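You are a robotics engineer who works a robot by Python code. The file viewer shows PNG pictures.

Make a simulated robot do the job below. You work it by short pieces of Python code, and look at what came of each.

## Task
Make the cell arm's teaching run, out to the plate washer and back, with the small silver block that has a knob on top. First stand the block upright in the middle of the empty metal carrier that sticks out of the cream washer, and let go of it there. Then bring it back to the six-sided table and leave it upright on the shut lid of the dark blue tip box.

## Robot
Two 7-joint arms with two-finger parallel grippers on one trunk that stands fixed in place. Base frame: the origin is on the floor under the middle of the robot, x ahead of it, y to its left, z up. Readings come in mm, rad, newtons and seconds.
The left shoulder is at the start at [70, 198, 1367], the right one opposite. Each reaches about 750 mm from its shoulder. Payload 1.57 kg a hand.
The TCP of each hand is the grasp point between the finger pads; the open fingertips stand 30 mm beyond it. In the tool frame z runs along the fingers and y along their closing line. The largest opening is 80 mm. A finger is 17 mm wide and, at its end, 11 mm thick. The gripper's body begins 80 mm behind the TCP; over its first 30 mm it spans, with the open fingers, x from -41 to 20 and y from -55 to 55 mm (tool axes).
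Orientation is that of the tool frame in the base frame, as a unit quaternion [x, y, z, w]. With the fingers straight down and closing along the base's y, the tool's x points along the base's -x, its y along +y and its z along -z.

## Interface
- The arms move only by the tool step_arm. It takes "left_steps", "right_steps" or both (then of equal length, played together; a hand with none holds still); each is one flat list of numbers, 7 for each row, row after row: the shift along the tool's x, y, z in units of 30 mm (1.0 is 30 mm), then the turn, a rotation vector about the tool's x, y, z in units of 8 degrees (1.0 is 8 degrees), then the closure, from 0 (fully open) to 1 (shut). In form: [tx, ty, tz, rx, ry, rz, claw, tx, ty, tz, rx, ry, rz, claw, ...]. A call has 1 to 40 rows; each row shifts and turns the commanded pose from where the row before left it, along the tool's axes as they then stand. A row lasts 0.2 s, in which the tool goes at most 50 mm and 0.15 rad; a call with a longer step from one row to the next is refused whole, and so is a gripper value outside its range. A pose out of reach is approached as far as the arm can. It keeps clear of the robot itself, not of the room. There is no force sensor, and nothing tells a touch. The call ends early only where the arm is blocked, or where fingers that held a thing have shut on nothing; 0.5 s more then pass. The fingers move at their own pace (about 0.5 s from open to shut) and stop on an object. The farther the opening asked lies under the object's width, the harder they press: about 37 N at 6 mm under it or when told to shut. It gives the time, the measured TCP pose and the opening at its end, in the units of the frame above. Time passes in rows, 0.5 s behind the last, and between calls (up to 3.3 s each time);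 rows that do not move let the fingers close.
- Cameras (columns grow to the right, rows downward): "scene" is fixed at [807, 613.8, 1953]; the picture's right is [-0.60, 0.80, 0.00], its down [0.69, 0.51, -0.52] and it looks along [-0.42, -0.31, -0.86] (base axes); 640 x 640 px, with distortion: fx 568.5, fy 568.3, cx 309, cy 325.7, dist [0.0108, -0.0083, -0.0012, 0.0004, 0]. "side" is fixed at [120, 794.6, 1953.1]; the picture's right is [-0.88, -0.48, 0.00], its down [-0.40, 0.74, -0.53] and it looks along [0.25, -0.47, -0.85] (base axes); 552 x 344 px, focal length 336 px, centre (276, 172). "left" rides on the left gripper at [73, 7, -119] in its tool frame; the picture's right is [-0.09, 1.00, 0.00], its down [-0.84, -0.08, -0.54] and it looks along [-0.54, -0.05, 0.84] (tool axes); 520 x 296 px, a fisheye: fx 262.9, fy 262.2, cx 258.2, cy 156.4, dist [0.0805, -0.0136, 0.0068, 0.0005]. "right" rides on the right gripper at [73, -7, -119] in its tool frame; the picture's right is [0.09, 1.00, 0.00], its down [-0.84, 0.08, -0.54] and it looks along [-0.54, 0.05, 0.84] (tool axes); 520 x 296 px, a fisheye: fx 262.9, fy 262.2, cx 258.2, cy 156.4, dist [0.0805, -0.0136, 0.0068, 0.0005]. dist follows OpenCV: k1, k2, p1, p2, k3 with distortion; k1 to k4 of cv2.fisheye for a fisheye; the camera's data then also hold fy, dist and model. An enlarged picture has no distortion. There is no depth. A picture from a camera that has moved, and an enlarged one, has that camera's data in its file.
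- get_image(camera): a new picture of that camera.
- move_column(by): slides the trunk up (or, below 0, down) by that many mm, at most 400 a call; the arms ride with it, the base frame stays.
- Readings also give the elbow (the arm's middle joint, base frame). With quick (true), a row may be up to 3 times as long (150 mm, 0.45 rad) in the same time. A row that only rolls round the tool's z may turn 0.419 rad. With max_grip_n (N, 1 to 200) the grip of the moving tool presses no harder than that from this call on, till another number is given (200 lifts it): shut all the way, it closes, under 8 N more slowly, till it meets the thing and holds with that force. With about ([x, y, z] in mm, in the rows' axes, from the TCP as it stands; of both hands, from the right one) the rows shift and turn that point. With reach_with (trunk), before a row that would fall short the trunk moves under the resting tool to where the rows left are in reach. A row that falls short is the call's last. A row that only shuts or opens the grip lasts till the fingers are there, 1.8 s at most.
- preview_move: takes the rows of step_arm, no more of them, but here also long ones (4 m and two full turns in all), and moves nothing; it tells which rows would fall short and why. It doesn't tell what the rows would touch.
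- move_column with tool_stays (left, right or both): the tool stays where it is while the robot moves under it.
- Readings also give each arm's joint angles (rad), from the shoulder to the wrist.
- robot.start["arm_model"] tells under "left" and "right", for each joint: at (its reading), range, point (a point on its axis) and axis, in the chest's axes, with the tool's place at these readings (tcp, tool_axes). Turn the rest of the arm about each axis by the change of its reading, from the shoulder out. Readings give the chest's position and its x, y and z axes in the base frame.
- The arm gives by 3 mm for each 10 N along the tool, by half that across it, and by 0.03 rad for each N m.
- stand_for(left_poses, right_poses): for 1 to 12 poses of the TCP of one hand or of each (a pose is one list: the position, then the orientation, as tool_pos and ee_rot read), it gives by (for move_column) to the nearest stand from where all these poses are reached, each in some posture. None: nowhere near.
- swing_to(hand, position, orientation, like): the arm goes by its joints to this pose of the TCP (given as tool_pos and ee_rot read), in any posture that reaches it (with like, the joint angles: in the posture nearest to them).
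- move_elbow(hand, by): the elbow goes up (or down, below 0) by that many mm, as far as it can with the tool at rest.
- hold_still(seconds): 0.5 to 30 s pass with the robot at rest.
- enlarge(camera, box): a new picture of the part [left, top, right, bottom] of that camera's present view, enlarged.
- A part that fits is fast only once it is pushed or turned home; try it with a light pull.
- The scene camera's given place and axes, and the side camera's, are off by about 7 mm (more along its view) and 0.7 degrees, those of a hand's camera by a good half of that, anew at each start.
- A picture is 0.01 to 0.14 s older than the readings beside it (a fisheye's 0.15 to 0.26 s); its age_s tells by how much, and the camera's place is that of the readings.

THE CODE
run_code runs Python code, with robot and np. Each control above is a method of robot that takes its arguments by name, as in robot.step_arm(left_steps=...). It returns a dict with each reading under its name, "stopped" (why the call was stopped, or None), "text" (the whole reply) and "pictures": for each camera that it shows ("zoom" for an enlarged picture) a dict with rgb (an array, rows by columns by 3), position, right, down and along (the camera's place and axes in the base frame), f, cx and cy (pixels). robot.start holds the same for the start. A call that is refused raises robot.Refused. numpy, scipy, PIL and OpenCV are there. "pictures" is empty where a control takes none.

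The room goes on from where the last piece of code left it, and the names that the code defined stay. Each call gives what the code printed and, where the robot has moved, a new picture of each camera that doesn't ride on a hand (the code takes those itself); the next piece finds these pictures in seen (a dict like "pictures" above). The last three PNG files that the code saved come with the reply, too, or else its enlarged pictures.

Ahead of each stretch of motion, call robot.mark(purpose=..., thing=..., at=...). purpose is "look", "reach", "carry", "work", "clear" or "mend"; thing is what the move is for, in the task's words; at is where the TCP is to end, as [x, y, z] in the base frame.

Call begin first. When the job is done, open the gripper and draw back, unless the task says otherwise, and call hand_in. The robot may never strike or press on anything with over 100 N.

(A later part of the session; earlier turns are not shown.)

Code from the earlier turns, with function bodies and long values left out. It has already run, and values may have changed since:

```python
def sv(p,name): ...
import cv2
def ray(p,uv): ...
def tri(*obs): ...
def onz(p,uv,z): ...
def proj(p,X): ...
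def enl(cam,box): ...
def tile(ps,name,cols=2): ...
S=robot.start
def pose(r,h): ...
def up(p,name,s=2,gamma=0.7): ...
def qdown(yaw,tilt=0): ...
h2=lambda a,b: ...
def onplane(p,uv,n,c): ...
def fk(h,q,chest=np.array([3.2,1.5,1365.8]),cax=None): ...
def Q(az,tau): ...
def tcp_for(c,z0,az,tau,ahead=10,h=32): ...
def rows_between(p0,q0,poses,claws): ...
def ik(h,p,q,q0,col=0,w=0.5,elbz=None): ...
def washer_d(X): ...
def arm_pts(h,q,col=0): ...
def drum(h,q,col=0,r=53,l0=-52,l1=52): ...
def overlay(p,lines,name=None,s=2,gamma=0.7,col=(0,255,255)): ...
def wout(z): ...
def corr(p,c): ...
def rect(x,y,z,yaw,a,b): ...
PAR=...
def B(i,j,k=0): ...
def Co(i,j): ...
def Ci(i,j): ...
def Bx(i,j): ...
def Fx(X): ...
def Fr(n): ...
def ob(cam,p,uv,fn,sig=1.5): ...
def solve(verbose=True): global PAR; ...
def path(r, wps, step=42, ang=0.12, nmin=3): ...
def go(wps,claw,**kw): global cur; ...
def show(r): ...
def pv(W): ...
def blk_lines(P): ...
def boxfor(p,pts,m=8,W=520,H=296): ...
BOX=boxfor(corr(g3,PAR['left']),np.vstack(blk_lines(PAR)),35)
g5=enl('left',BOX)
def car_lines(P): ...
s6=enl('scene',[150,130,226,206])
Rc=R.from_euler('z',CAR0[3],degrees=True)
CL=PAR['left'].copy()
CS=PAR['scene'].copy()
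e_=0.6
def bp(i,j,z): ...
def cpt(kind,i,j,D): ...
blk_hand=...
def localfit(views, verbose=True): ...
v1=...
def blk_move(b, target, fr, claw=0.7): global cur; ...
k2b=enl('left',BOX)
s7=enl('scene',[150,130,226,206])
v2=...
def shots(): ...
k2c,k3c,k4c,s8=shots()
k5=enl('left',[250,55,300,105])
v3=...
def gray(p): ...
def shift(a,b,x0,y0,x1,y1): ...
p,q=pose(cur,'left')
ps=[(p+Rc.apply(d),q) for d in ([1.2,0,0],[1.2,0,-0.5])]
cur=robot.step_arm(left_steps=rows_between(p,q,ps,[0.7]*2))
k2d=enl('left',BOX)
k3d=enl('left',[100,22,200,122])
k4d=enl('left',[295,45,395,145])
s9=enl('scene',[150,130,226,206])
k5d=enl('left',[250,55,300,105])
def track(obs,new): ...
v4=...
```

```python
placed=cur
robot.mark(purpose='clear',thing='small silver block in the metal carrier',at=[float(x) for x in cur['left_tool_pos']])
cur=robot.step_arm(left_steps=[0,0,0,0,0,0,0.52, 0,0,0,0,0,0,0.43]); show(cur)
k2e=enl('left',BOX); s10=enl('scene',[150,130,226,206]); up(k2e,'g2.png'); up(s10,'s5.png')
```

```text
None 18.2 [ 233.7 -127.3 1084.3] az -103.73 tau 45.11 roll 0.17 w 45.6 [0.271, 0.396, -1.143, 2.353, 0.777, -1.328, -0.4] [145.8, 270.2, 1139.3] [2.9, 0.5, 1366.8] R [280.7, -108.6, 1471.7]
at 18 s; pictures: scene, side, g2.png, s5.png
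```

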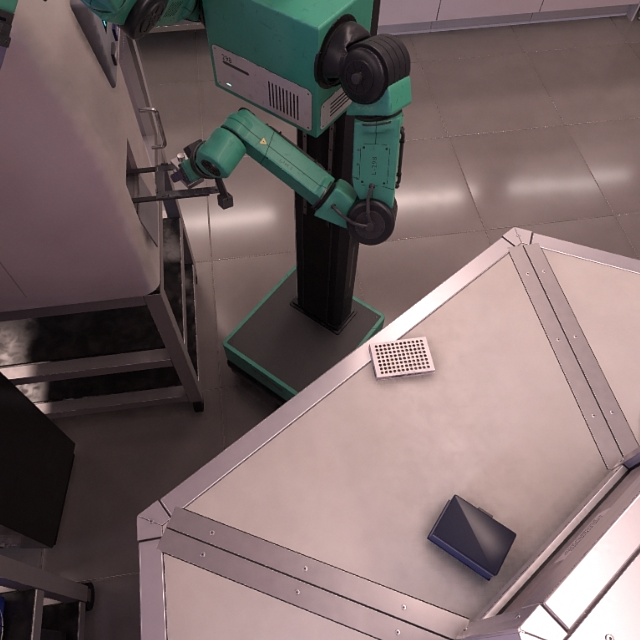

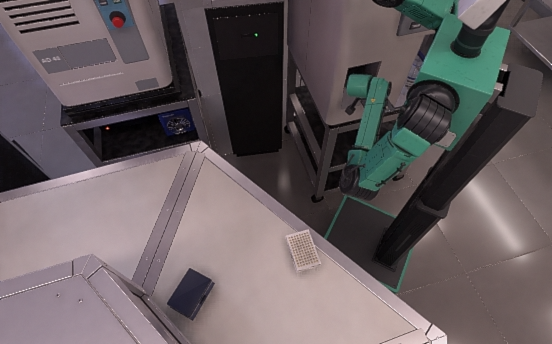

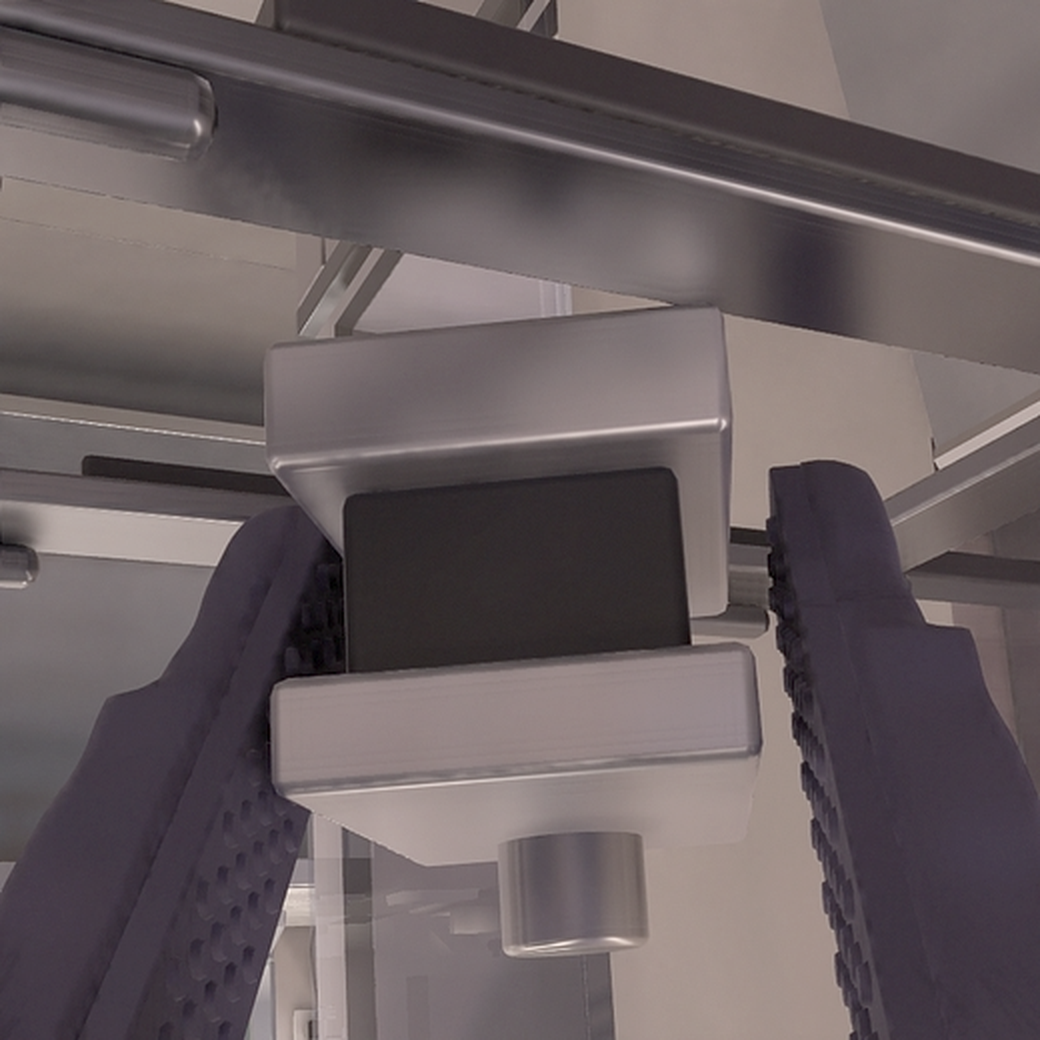

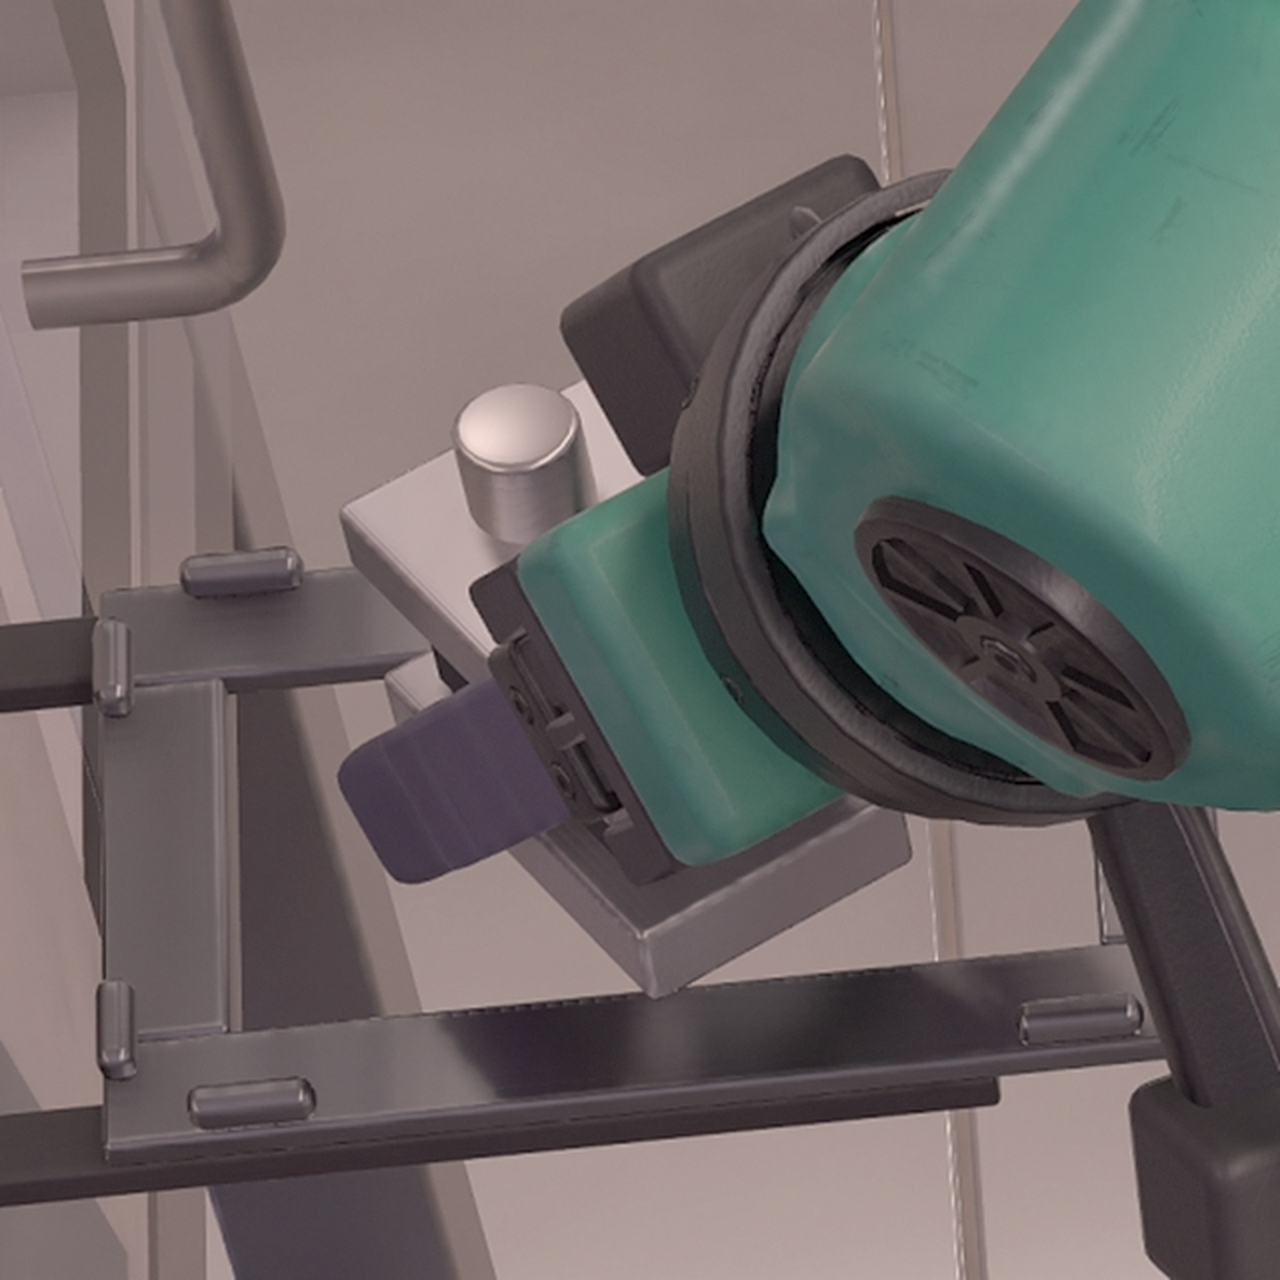

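```python
p,q=pose(cur,'left')
d=q.inv().apply([0,0,3.8])+[0,-0.9,0]
robot.mark(purpose='clear',thing='small silver block in the metal carrier',at=[float(x) for x in p+q.apply(d)])
cur=robot.step_arm(left_steps=[*map(float,d/30),0,0,0,0.25, 0,0,0,0,0,0,0.0]); show(cur)
cur=robot.hold_still(seconds=1.5); show(cur)
k2f=enl('left',BOX); s11=enl('scene',[150,130,226,206]); up(k2f,'g2.png'); up(s11,'s5.png')
```

```text
None 18.9 [ 232.5 -124.6 1088.3] az -103.64 tau 45.06 roll 0.21 w 80.0 [0.274, 0.396, -1.14, 2.363, 0.782, -1.337, -0.393] [146.7, 267.8, 1138.2] [3.1, 0.6, 1366.8] R [280.7, -108.6, 1471.7]
None 20.4 [ 232.6 -124.6 1088.2] az -103.73 tau 45.11 roll 0.17 w 80.0 [0.274, 0.396, -1.14, 2.363, 0.782, -1.337, -0.393] [146.7, 267.8, 1138.2] [3.2, 0.6, 1366.8] R [280.7, -108.6, 1471.7]
at 20 s; pictures: scene, side, g2.png, s5.png
```

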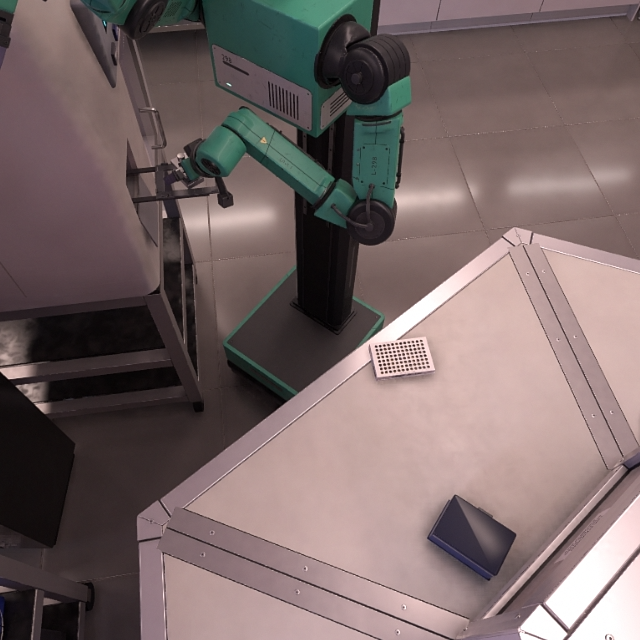

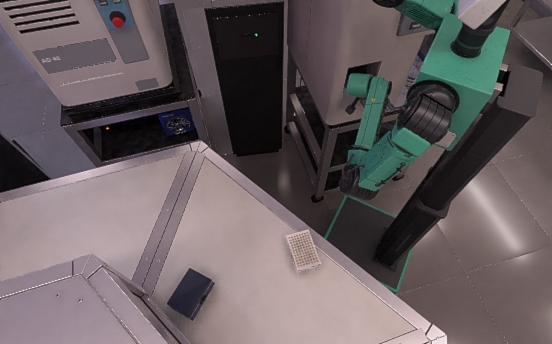

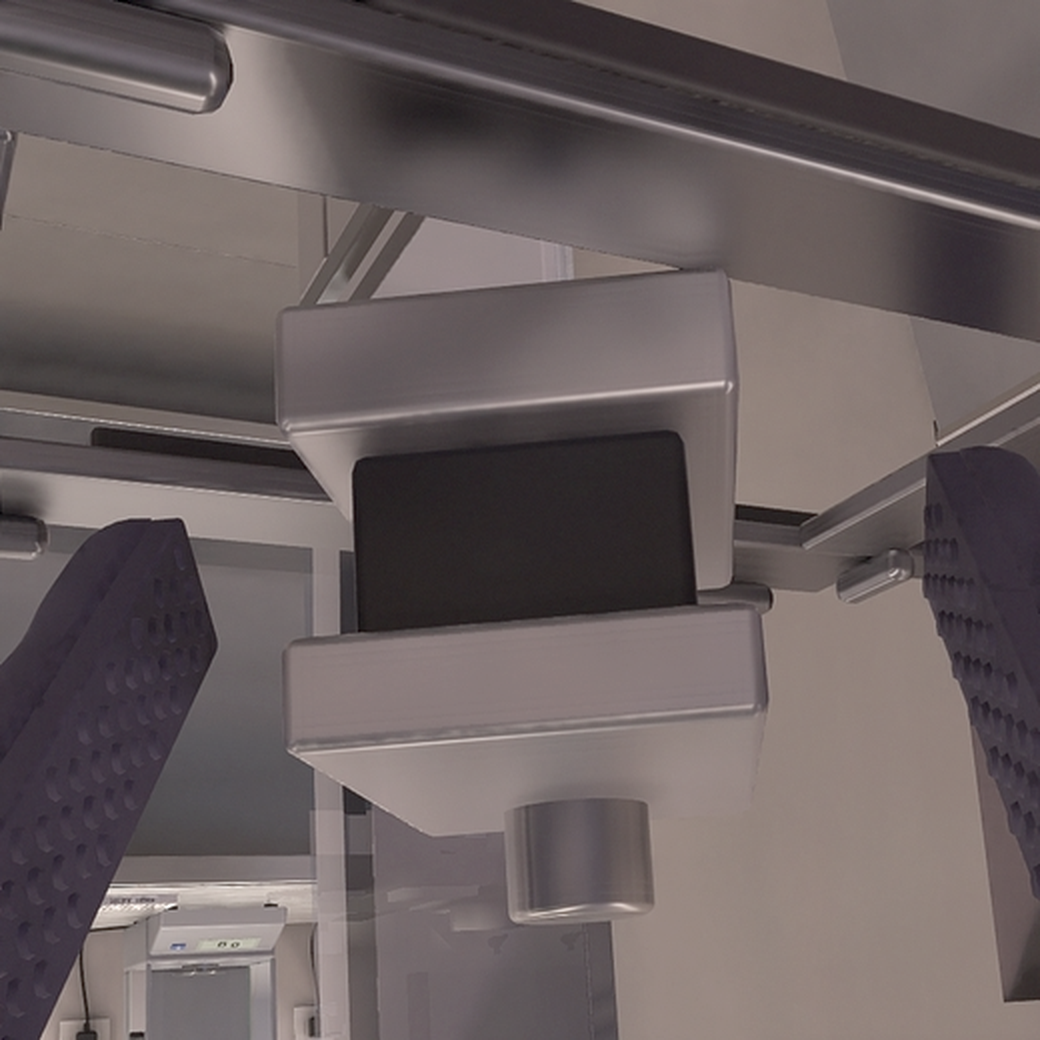

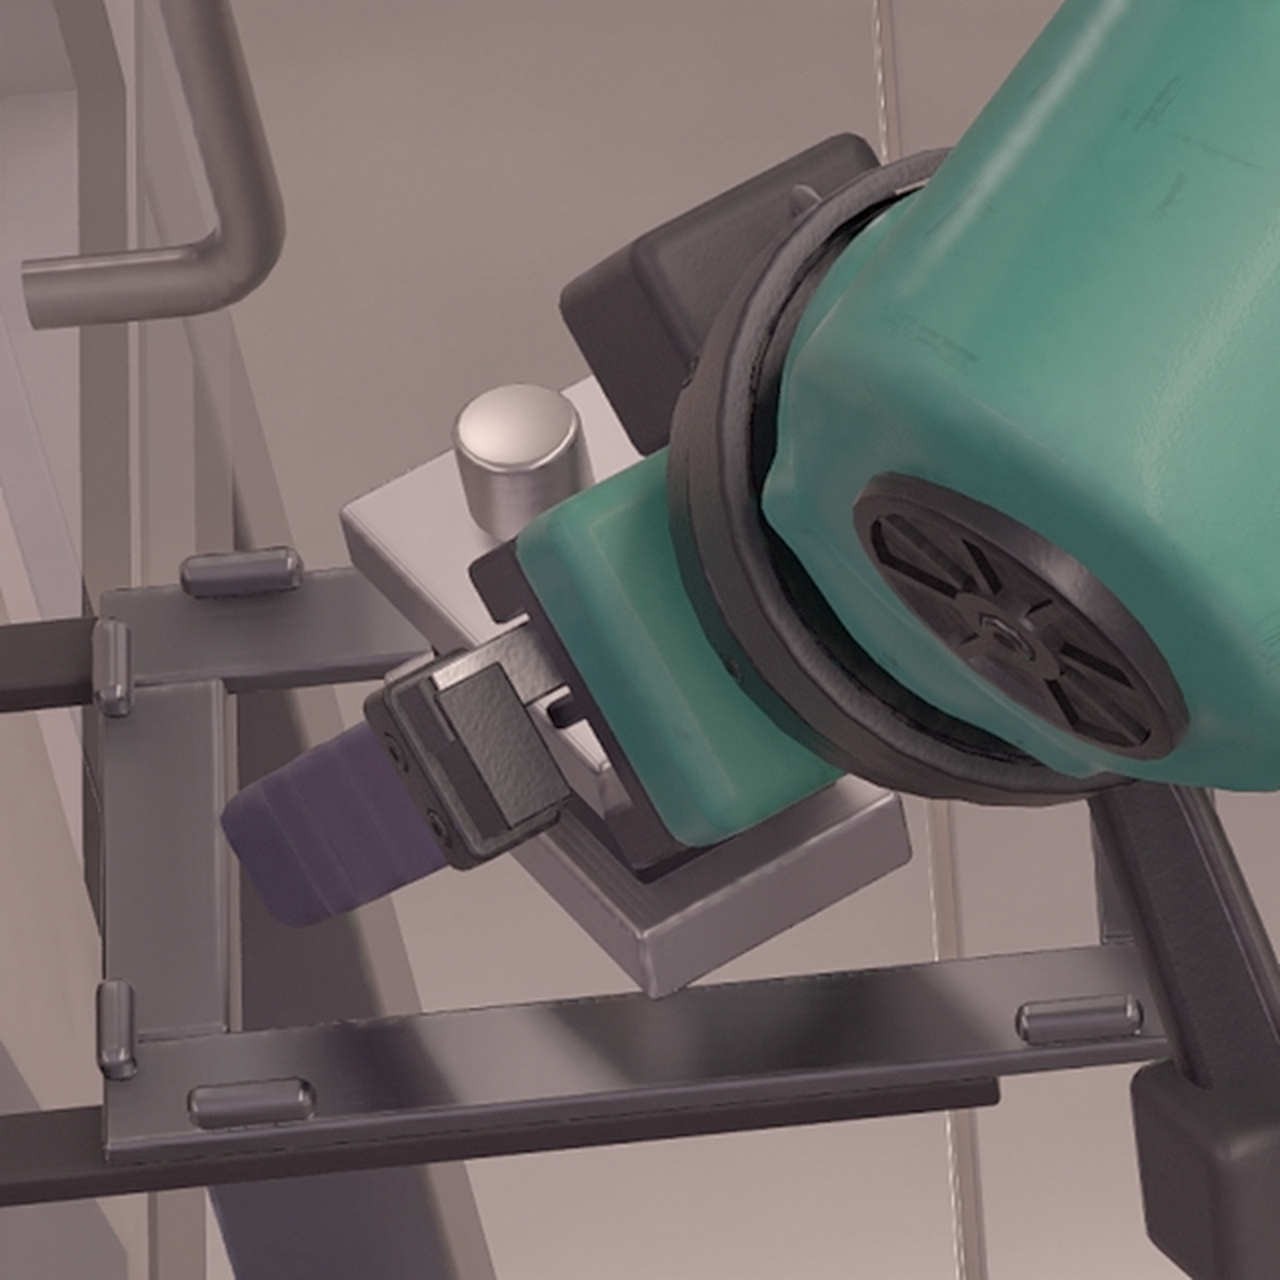

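```python
sc=corr(seen['scene'],CS); sdv=corr(seen['side'],PAR['side'])
print('wall foot',onz(sc,(545,540),860),onz(sc,(480,612),860),'top corner',tri((sc,(541,607)),(sdv,(91,256))))
BXC=PAR['box'][:3].copy(); azx=54
PB=tcp_for(BXC,BXC[2],azx,45,8,34); HB=PB+[0,0,172]
def wback(p): return [(p+[3,3,24],-103.5,45.1),(np.array([335,-70,1120.]),-78,45.1),(np.array([470,115,1116.]),-42,45.1),(np.array([530,420,1114.]),10,45.1),(HB,azx,45.1)]
p,q=pose(cur,'left'); ps=path(cur,wback(p),ang=0.135,step=46)
print(len(ps),robot.preview_move(left_steps=rows_between(p,q,ps,[0.7]*len(ps)))['text'])
robot.mark(purpose='reach',thing='small silver block in the metal carrier',at=[float(x) for x in p])
cur=robot.step_arm(left_steps=[0,0,0,0,0,0,0.43, 0,0,0,0,0,0,0.51, 0,0,0,0,0,0,0.7]); show(cur)
k2g=enl('left',BOX); up(k2g,'g2.png'); print(shift(k2f,k2g,170,205,360,330))
```

```text
wall foot [380.31 835.5  860.  ] [555.53 796.94 860.  ] top corner (array([ 593.99,  787.7 , 1229.85]), [2.0, 2.0])
25 every row is in reach
None 22.0 [ 232.3 -126.4 1088.5] az -103.73 tau 44.99 roll 0.59 w 39.8 [0.276, 0.396, -1.147, 2.365, 0.771, -1.337, -0.393] [146.7, 267.8, 1138.2] [3.3, 0.2, 1366.8] R [280.7, -108.6, 1471.7]
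(array([ 0.99, -2.87], dtype=float32), 0.945)
at 22 s; pictures: scene, side, g2.png
```

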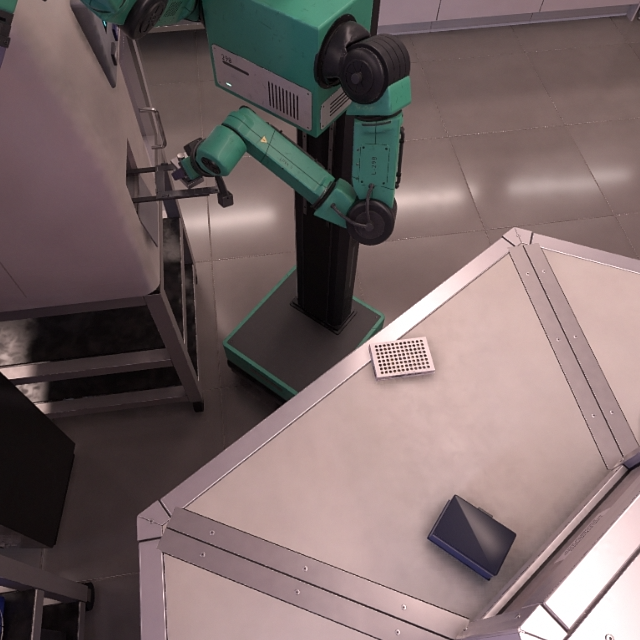

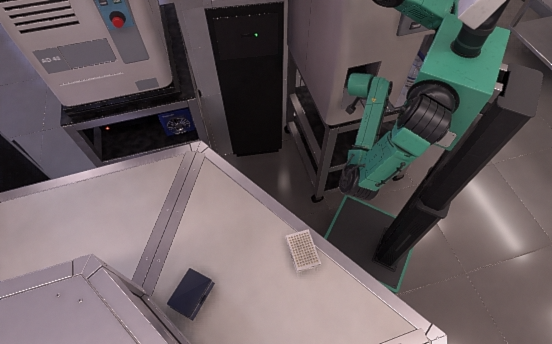

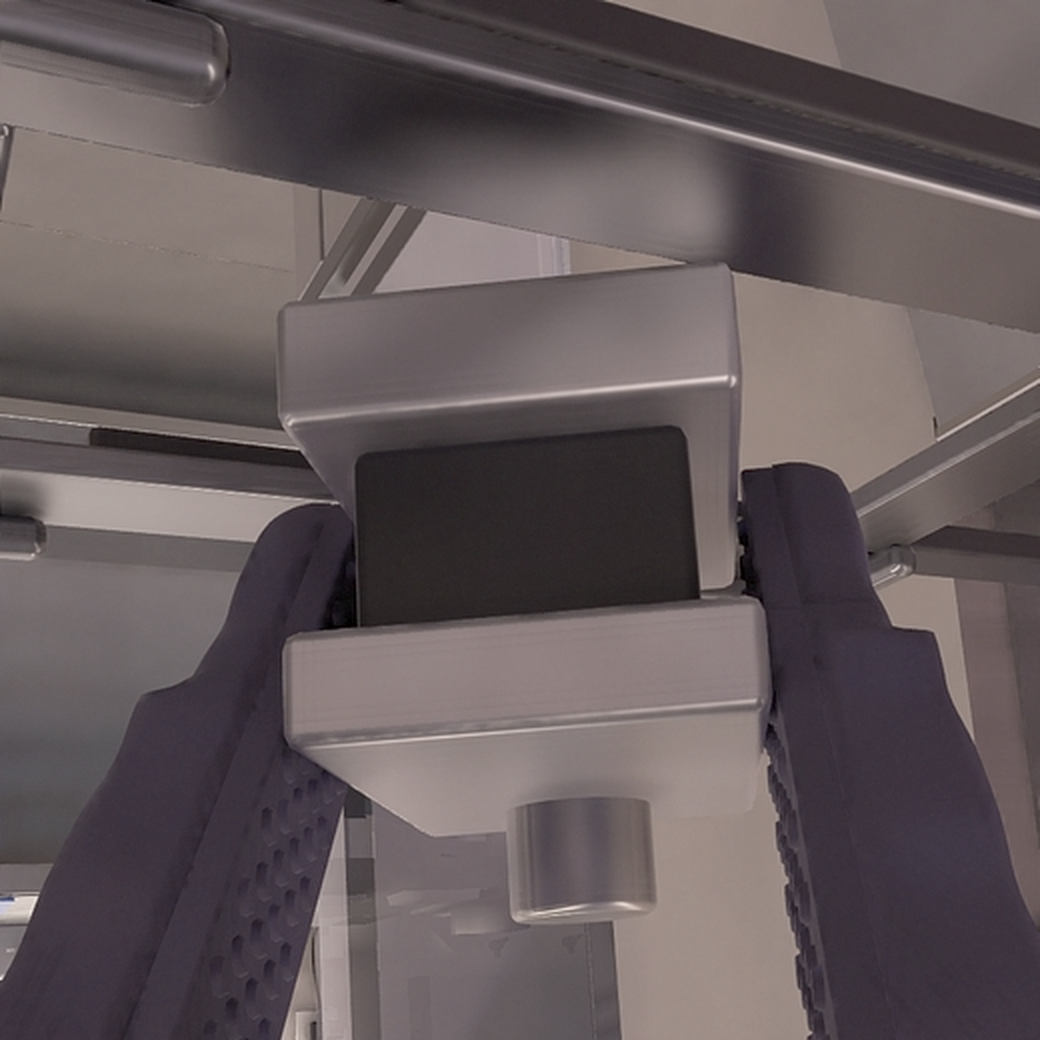

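```python
p,q=pose(cur,'left')
robot.mark(purpose='carry',thing='small silver block to the lid of the dark blue tip box',at=[float(x) for x in PB])
go(wback(p),0.7,ang=0.135,step=46)
p,q=pose(cur,'left')
if cur['stopped'] is None and np.linalg.norm(p-HB)<6 and cur['left_grip_width']>38:
    cur=robot.move_column(by=-150); show(cur)
m1=robot.get_image(camera='left')['pictures']['left']; up(m1,'g1.png')
def box_lines(P): return [np.array([Bx(i,j)(P) for i,j in ((1,1),(1,-1),(-1,-1),(-1,1),(1,1))])]
print(proj(corr(m1,CL),box_lines(PAR)[0]))
m2=enl('left',[110,0,390,200]); overlay(corr(m2,CL),box_lines(PAR),'g2.png',s=3)
s12=enl('scene',[418,483,526,591]); overlay(corr(s12,CS),box_lines(PAR),'s5.png');
```

```text
25 rows; aim [ 457.64  717.45 1113.68]
stopped in row 7 (left hand): the held thing left the tool; the commanded pose is now the measured one 23.8 [ 391.3   -9.1 1117.6] az -64.18 tau 45.28 roll -0.51 w 24.1 [0.187, 0.555, -0.707, 2.395, 0.682, -1.283, -0.059] [130.7, 314.7, 1154.2] [3.4, 3.4, 1365.9] R [277.7, -109.4, 1474.0]
[[ 96.29 313.72]
 [ 82.91 334.08]
 [123.64 333.85]
 [130.16 313.23]
 [ 96.29 313.72]]
at 24 s; pictures: scene, side, g1.png, g2.png, s5.png
```

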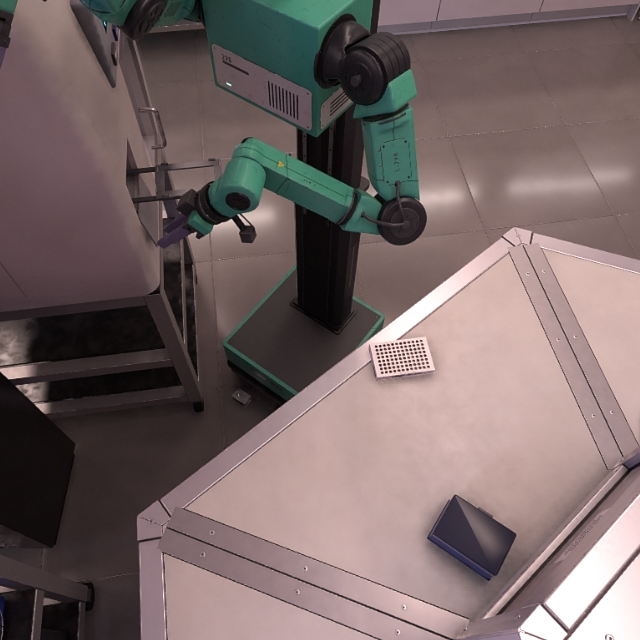

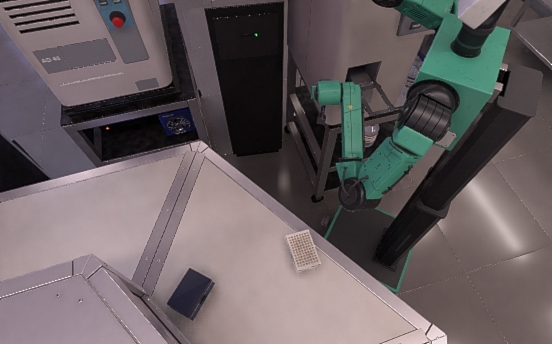

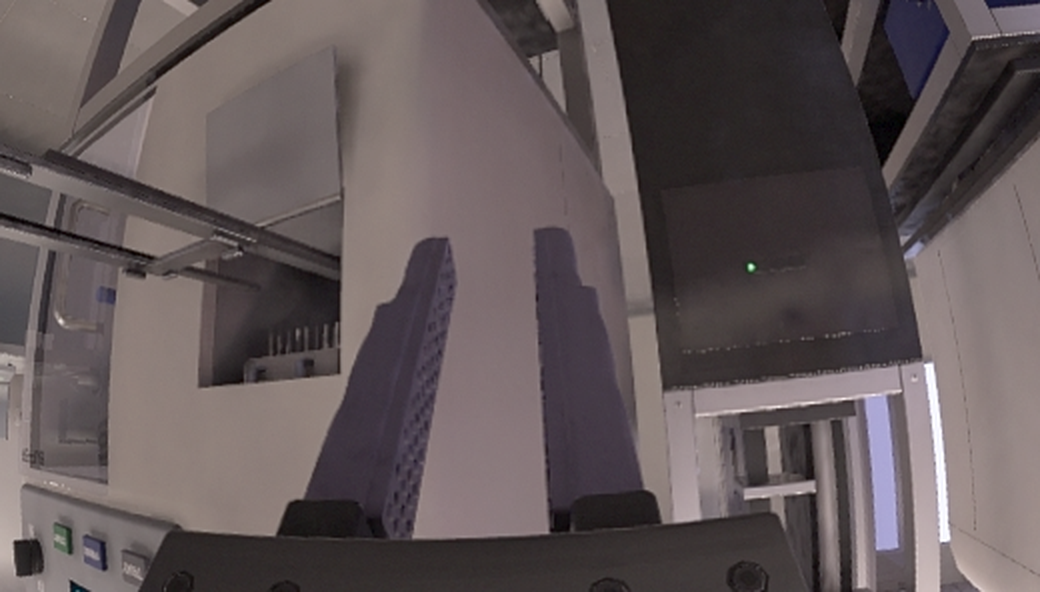

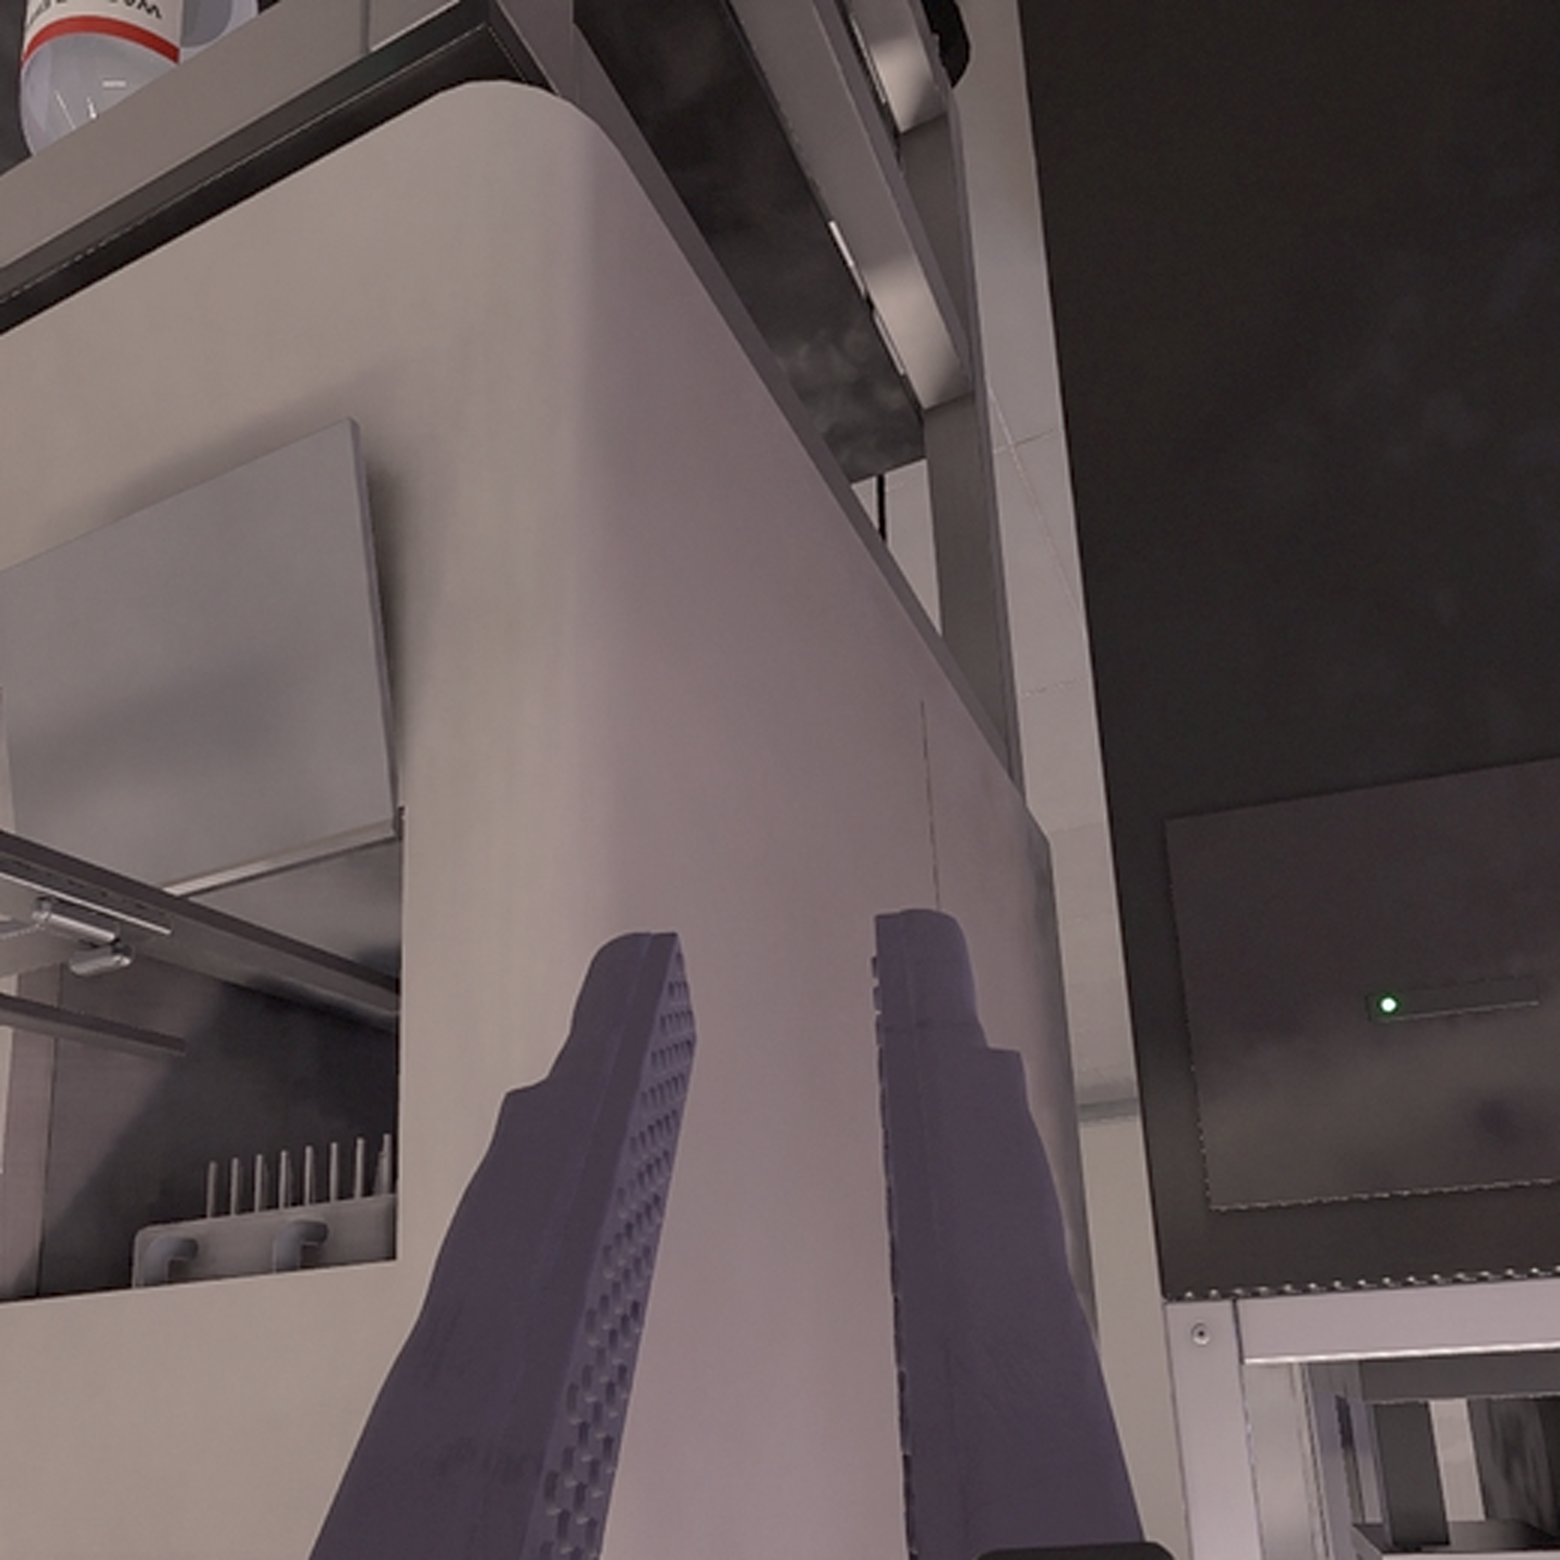

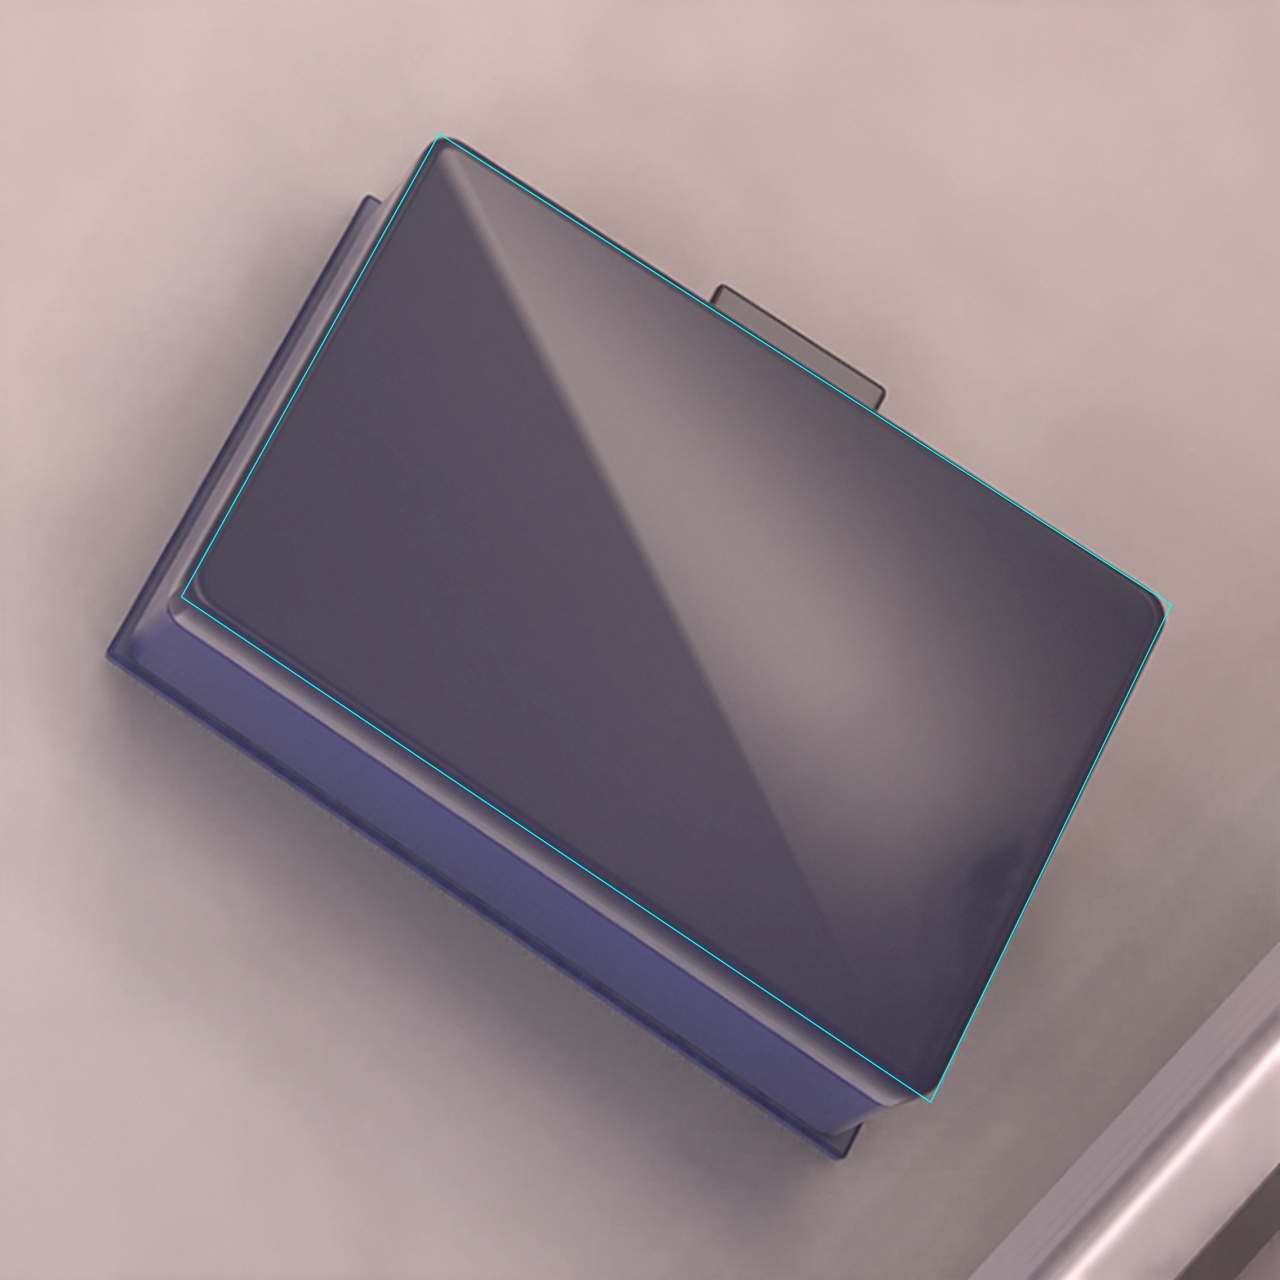

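```python
print(cur['text'])
for i,(a,b) in enumerate(ps[:8]): print(i+1,a)
n1=enl('scene',[205,360,281,436]); up(n1,'n1.png',gamma=0.5)
n2=enl('side',[285,190,375,246]); up(n2,'n2.png',gamma=0.5)
n3=enl('scene',[110,100,260,250]); up(n3,'n3.png')
```

```text
time: 23.8
left_tool_pos: [391.3, -9.1, 1117.6]
left_ee_rot: [0.489, 0.783, -0.208, 0.324]
left_grip_width: 24.1
left_joint angles: [0.187, 0.555, -0.707, 2.395, 0.682, -1.283, -0.059]
left_elbow: [130.7, 314.7, 1154.2]
right_tool_pos: [598.1, -31.0, 1541.4]
right_ee_rot: [-0.014, 0.928, -0.046, 0.37]
right_grip_width: 79.9
right_joint angles: [1.936, -0.321, -0.459, 0.635, 0.248, -1.836, 0.468]
right_elbow: [277.7, -109.4, 1474.0]
left joints allow a turn about the tool's z of: [4.363, -2.269]
trunk travel left (down, up): [-940.0, 0.0]
chest position: [3.4, 3.4, 1365.9]
chest axes: [[1.0, 0.0, -0.0024], [0.0, 1.0, -0.0017], [0.0024, 0.0017, 1.0]]
stopped in row 7 (left hand): the held thing left the tool; the commanded pose is now the measured one
1 [ 234.07 -122.98 1106.14]
2 [ 257.   -110.42 1116.88]
3 [ 285.95  -97.4  1118.94]
4 [ 314.21  -83.19 1119.81]
5 [ 343.09  -63.63 1119.97]
6 [ 374.73  -33.67 1119.43]
7 [ 404.14    0.61 1118.55]
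8 [ 430.49   37.29 1117.56]
at 24 s; pictures: n1.png, n2.png, n3.png
```

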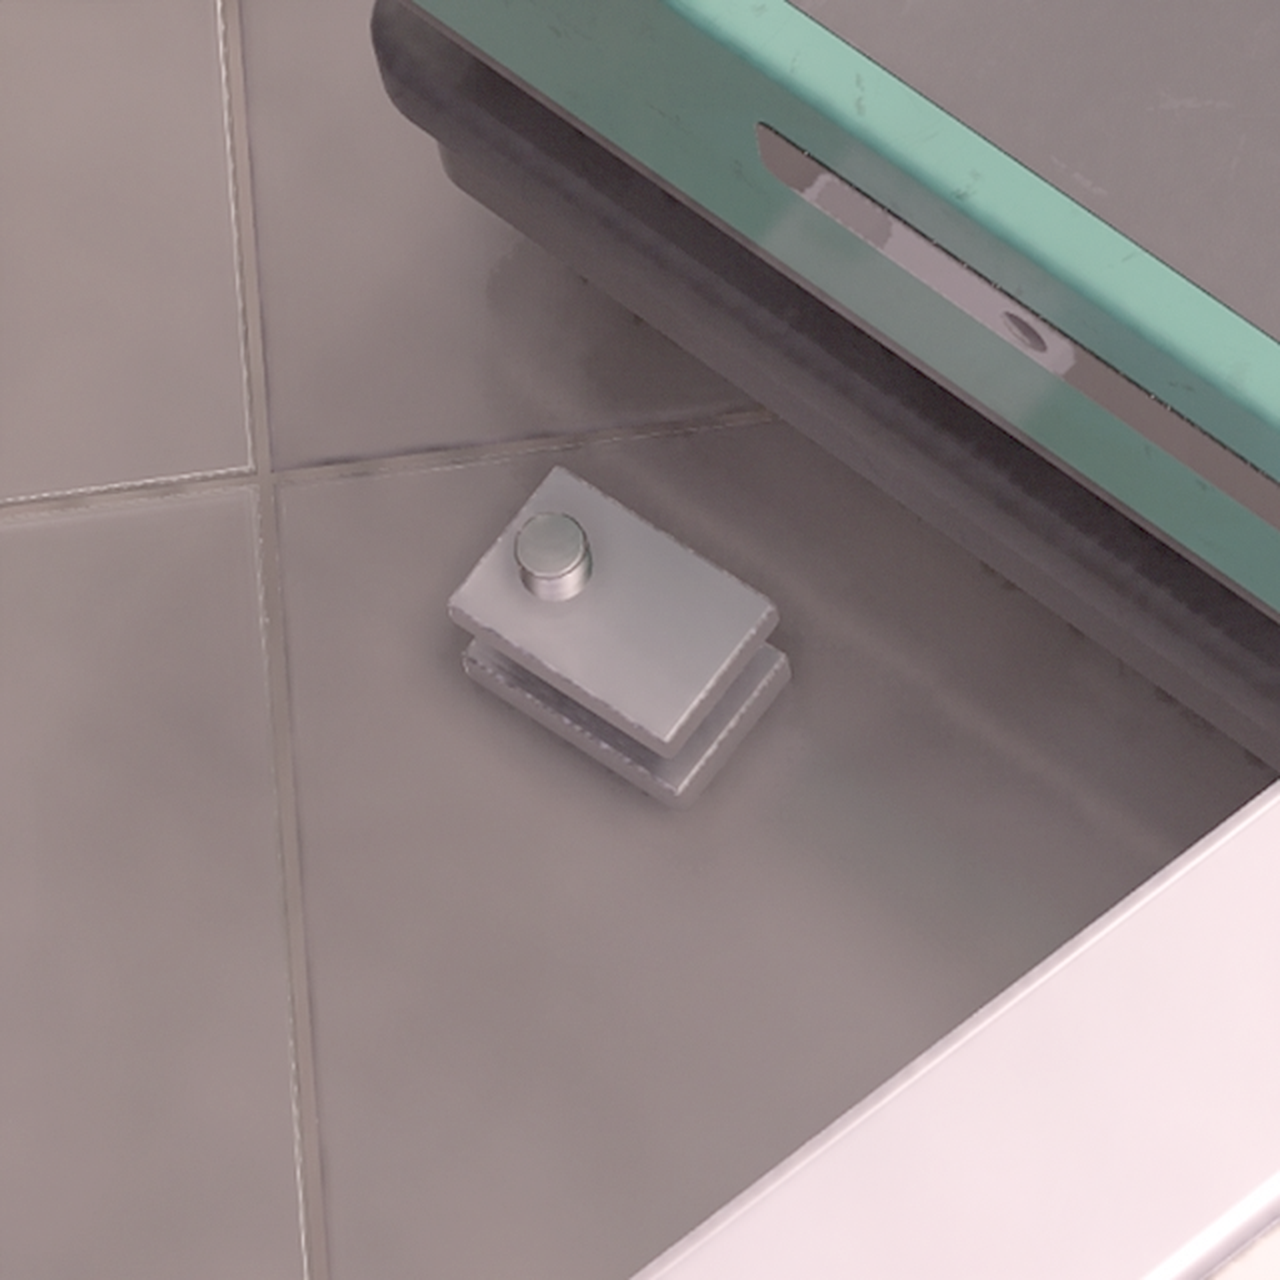

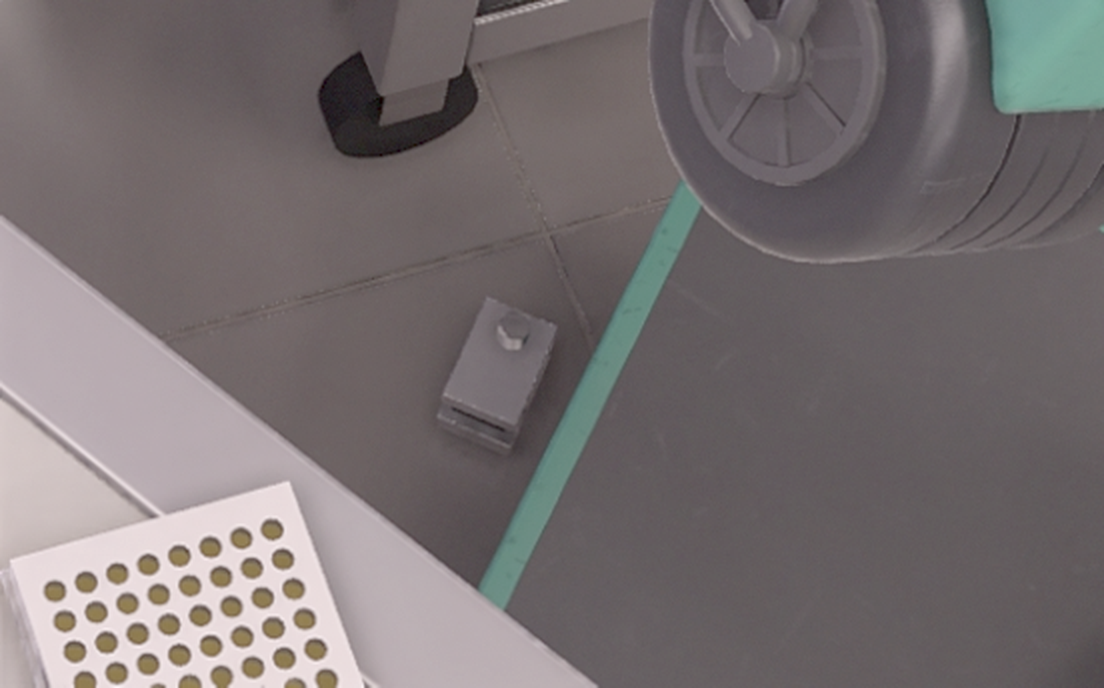

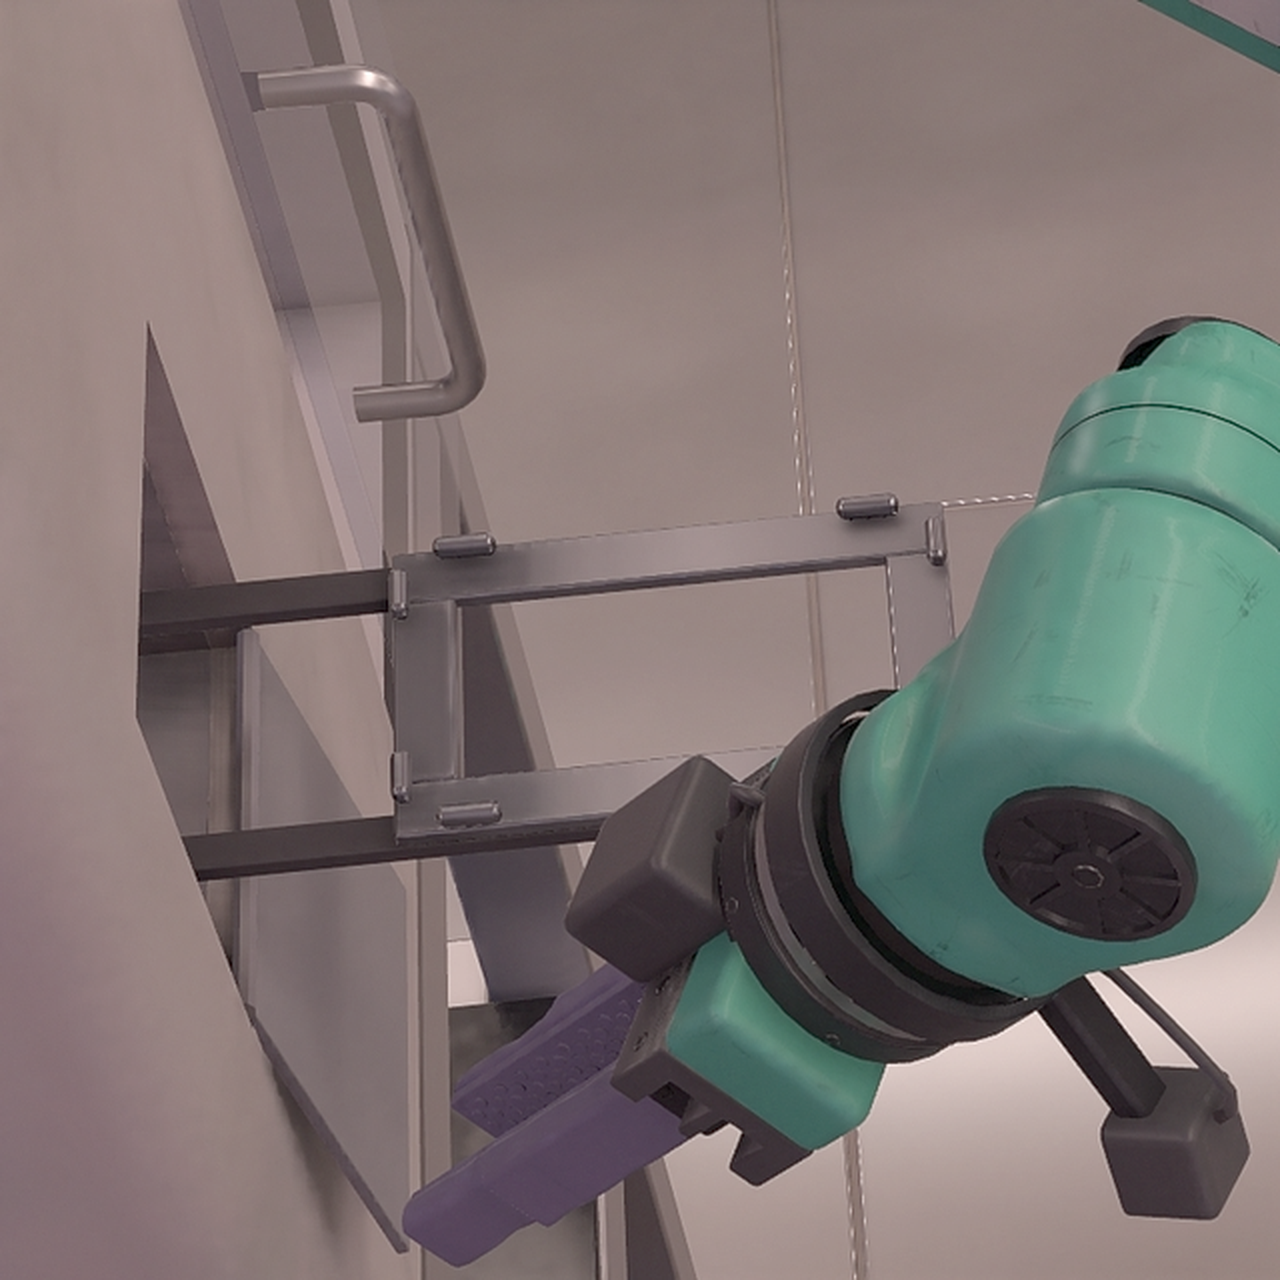

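```python
CD=PAR['side']
def T2(a,pa,b,pb): return tri((corr(pa,CS),a),(corr(pb,CD),b))
FB=[]
for a,b in (((449,603),(488,298)),((557,466),(557,325)),((773,606),(516,422)),((667,743),(443,395)),((551,545),(513,325)),((265,477),(549,236))):
    X=T2(h2(*a),n1,h2(*b),n2); print(X); FB.append(X[0])
sc=seen['scene'];sdv=seen['side']
print('base corner',T2((225,343),sc,(346,196),S['pictures']['side']))
print('table edge',[onz(corr(sc,CS),uv,862) for uv in ((137,515),(300,390),(515,227),(639,259))])
print('carrier',[Co(i,j)(PAR) for i in (1,-1) for j in (1,-1)])
n4=enl('side',[390,0,552,110]); up(n4,'n1.png')
n5=enl('scene',[100,0,420,320]); up(n5,'n2.png')
n6=enl('scene',[120,230,400,510]); up(n6,'n3.png',gamma=0.55)
```

```text
(array([ 281.81, -120.07,   35.04]), [0.0, 0.0])
(array([ 244.64, -120.45,   40.71]), [0.1, 0.1])
(array([241.38, -62.41,  39.72]), [0.5, 0.5])
(array([279.34, -59.84,  37.89]), [0.3, 0.3])
(array([ 263.2 , -104.44,   52.65]), [0.2, 0.2])
(array([ 271.84, -188.8 ,   -7.79]), [0.4, 0.4])
base corner (array([ 204.69, -184.36,  245.88]), [2.0, 2.0])
table edge [array([792.93, 214.48, 862.  ]), array([411.52, 301.49, 862.  ]), array([-260.82,  458.87,  862.  ]), array([-347.55,  740.24,  862.  ])]
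carrier [array([ 213.9 ,  -51.31, 1057.02]), array([ 313.25, -150.26, 1057.02]), array([ 144.36, -121.14, 1057.02]), array([ 243.7 , -220.09, 1057.02])]
at 24 s; pictures: n1.png, n2.png, n3.png
```

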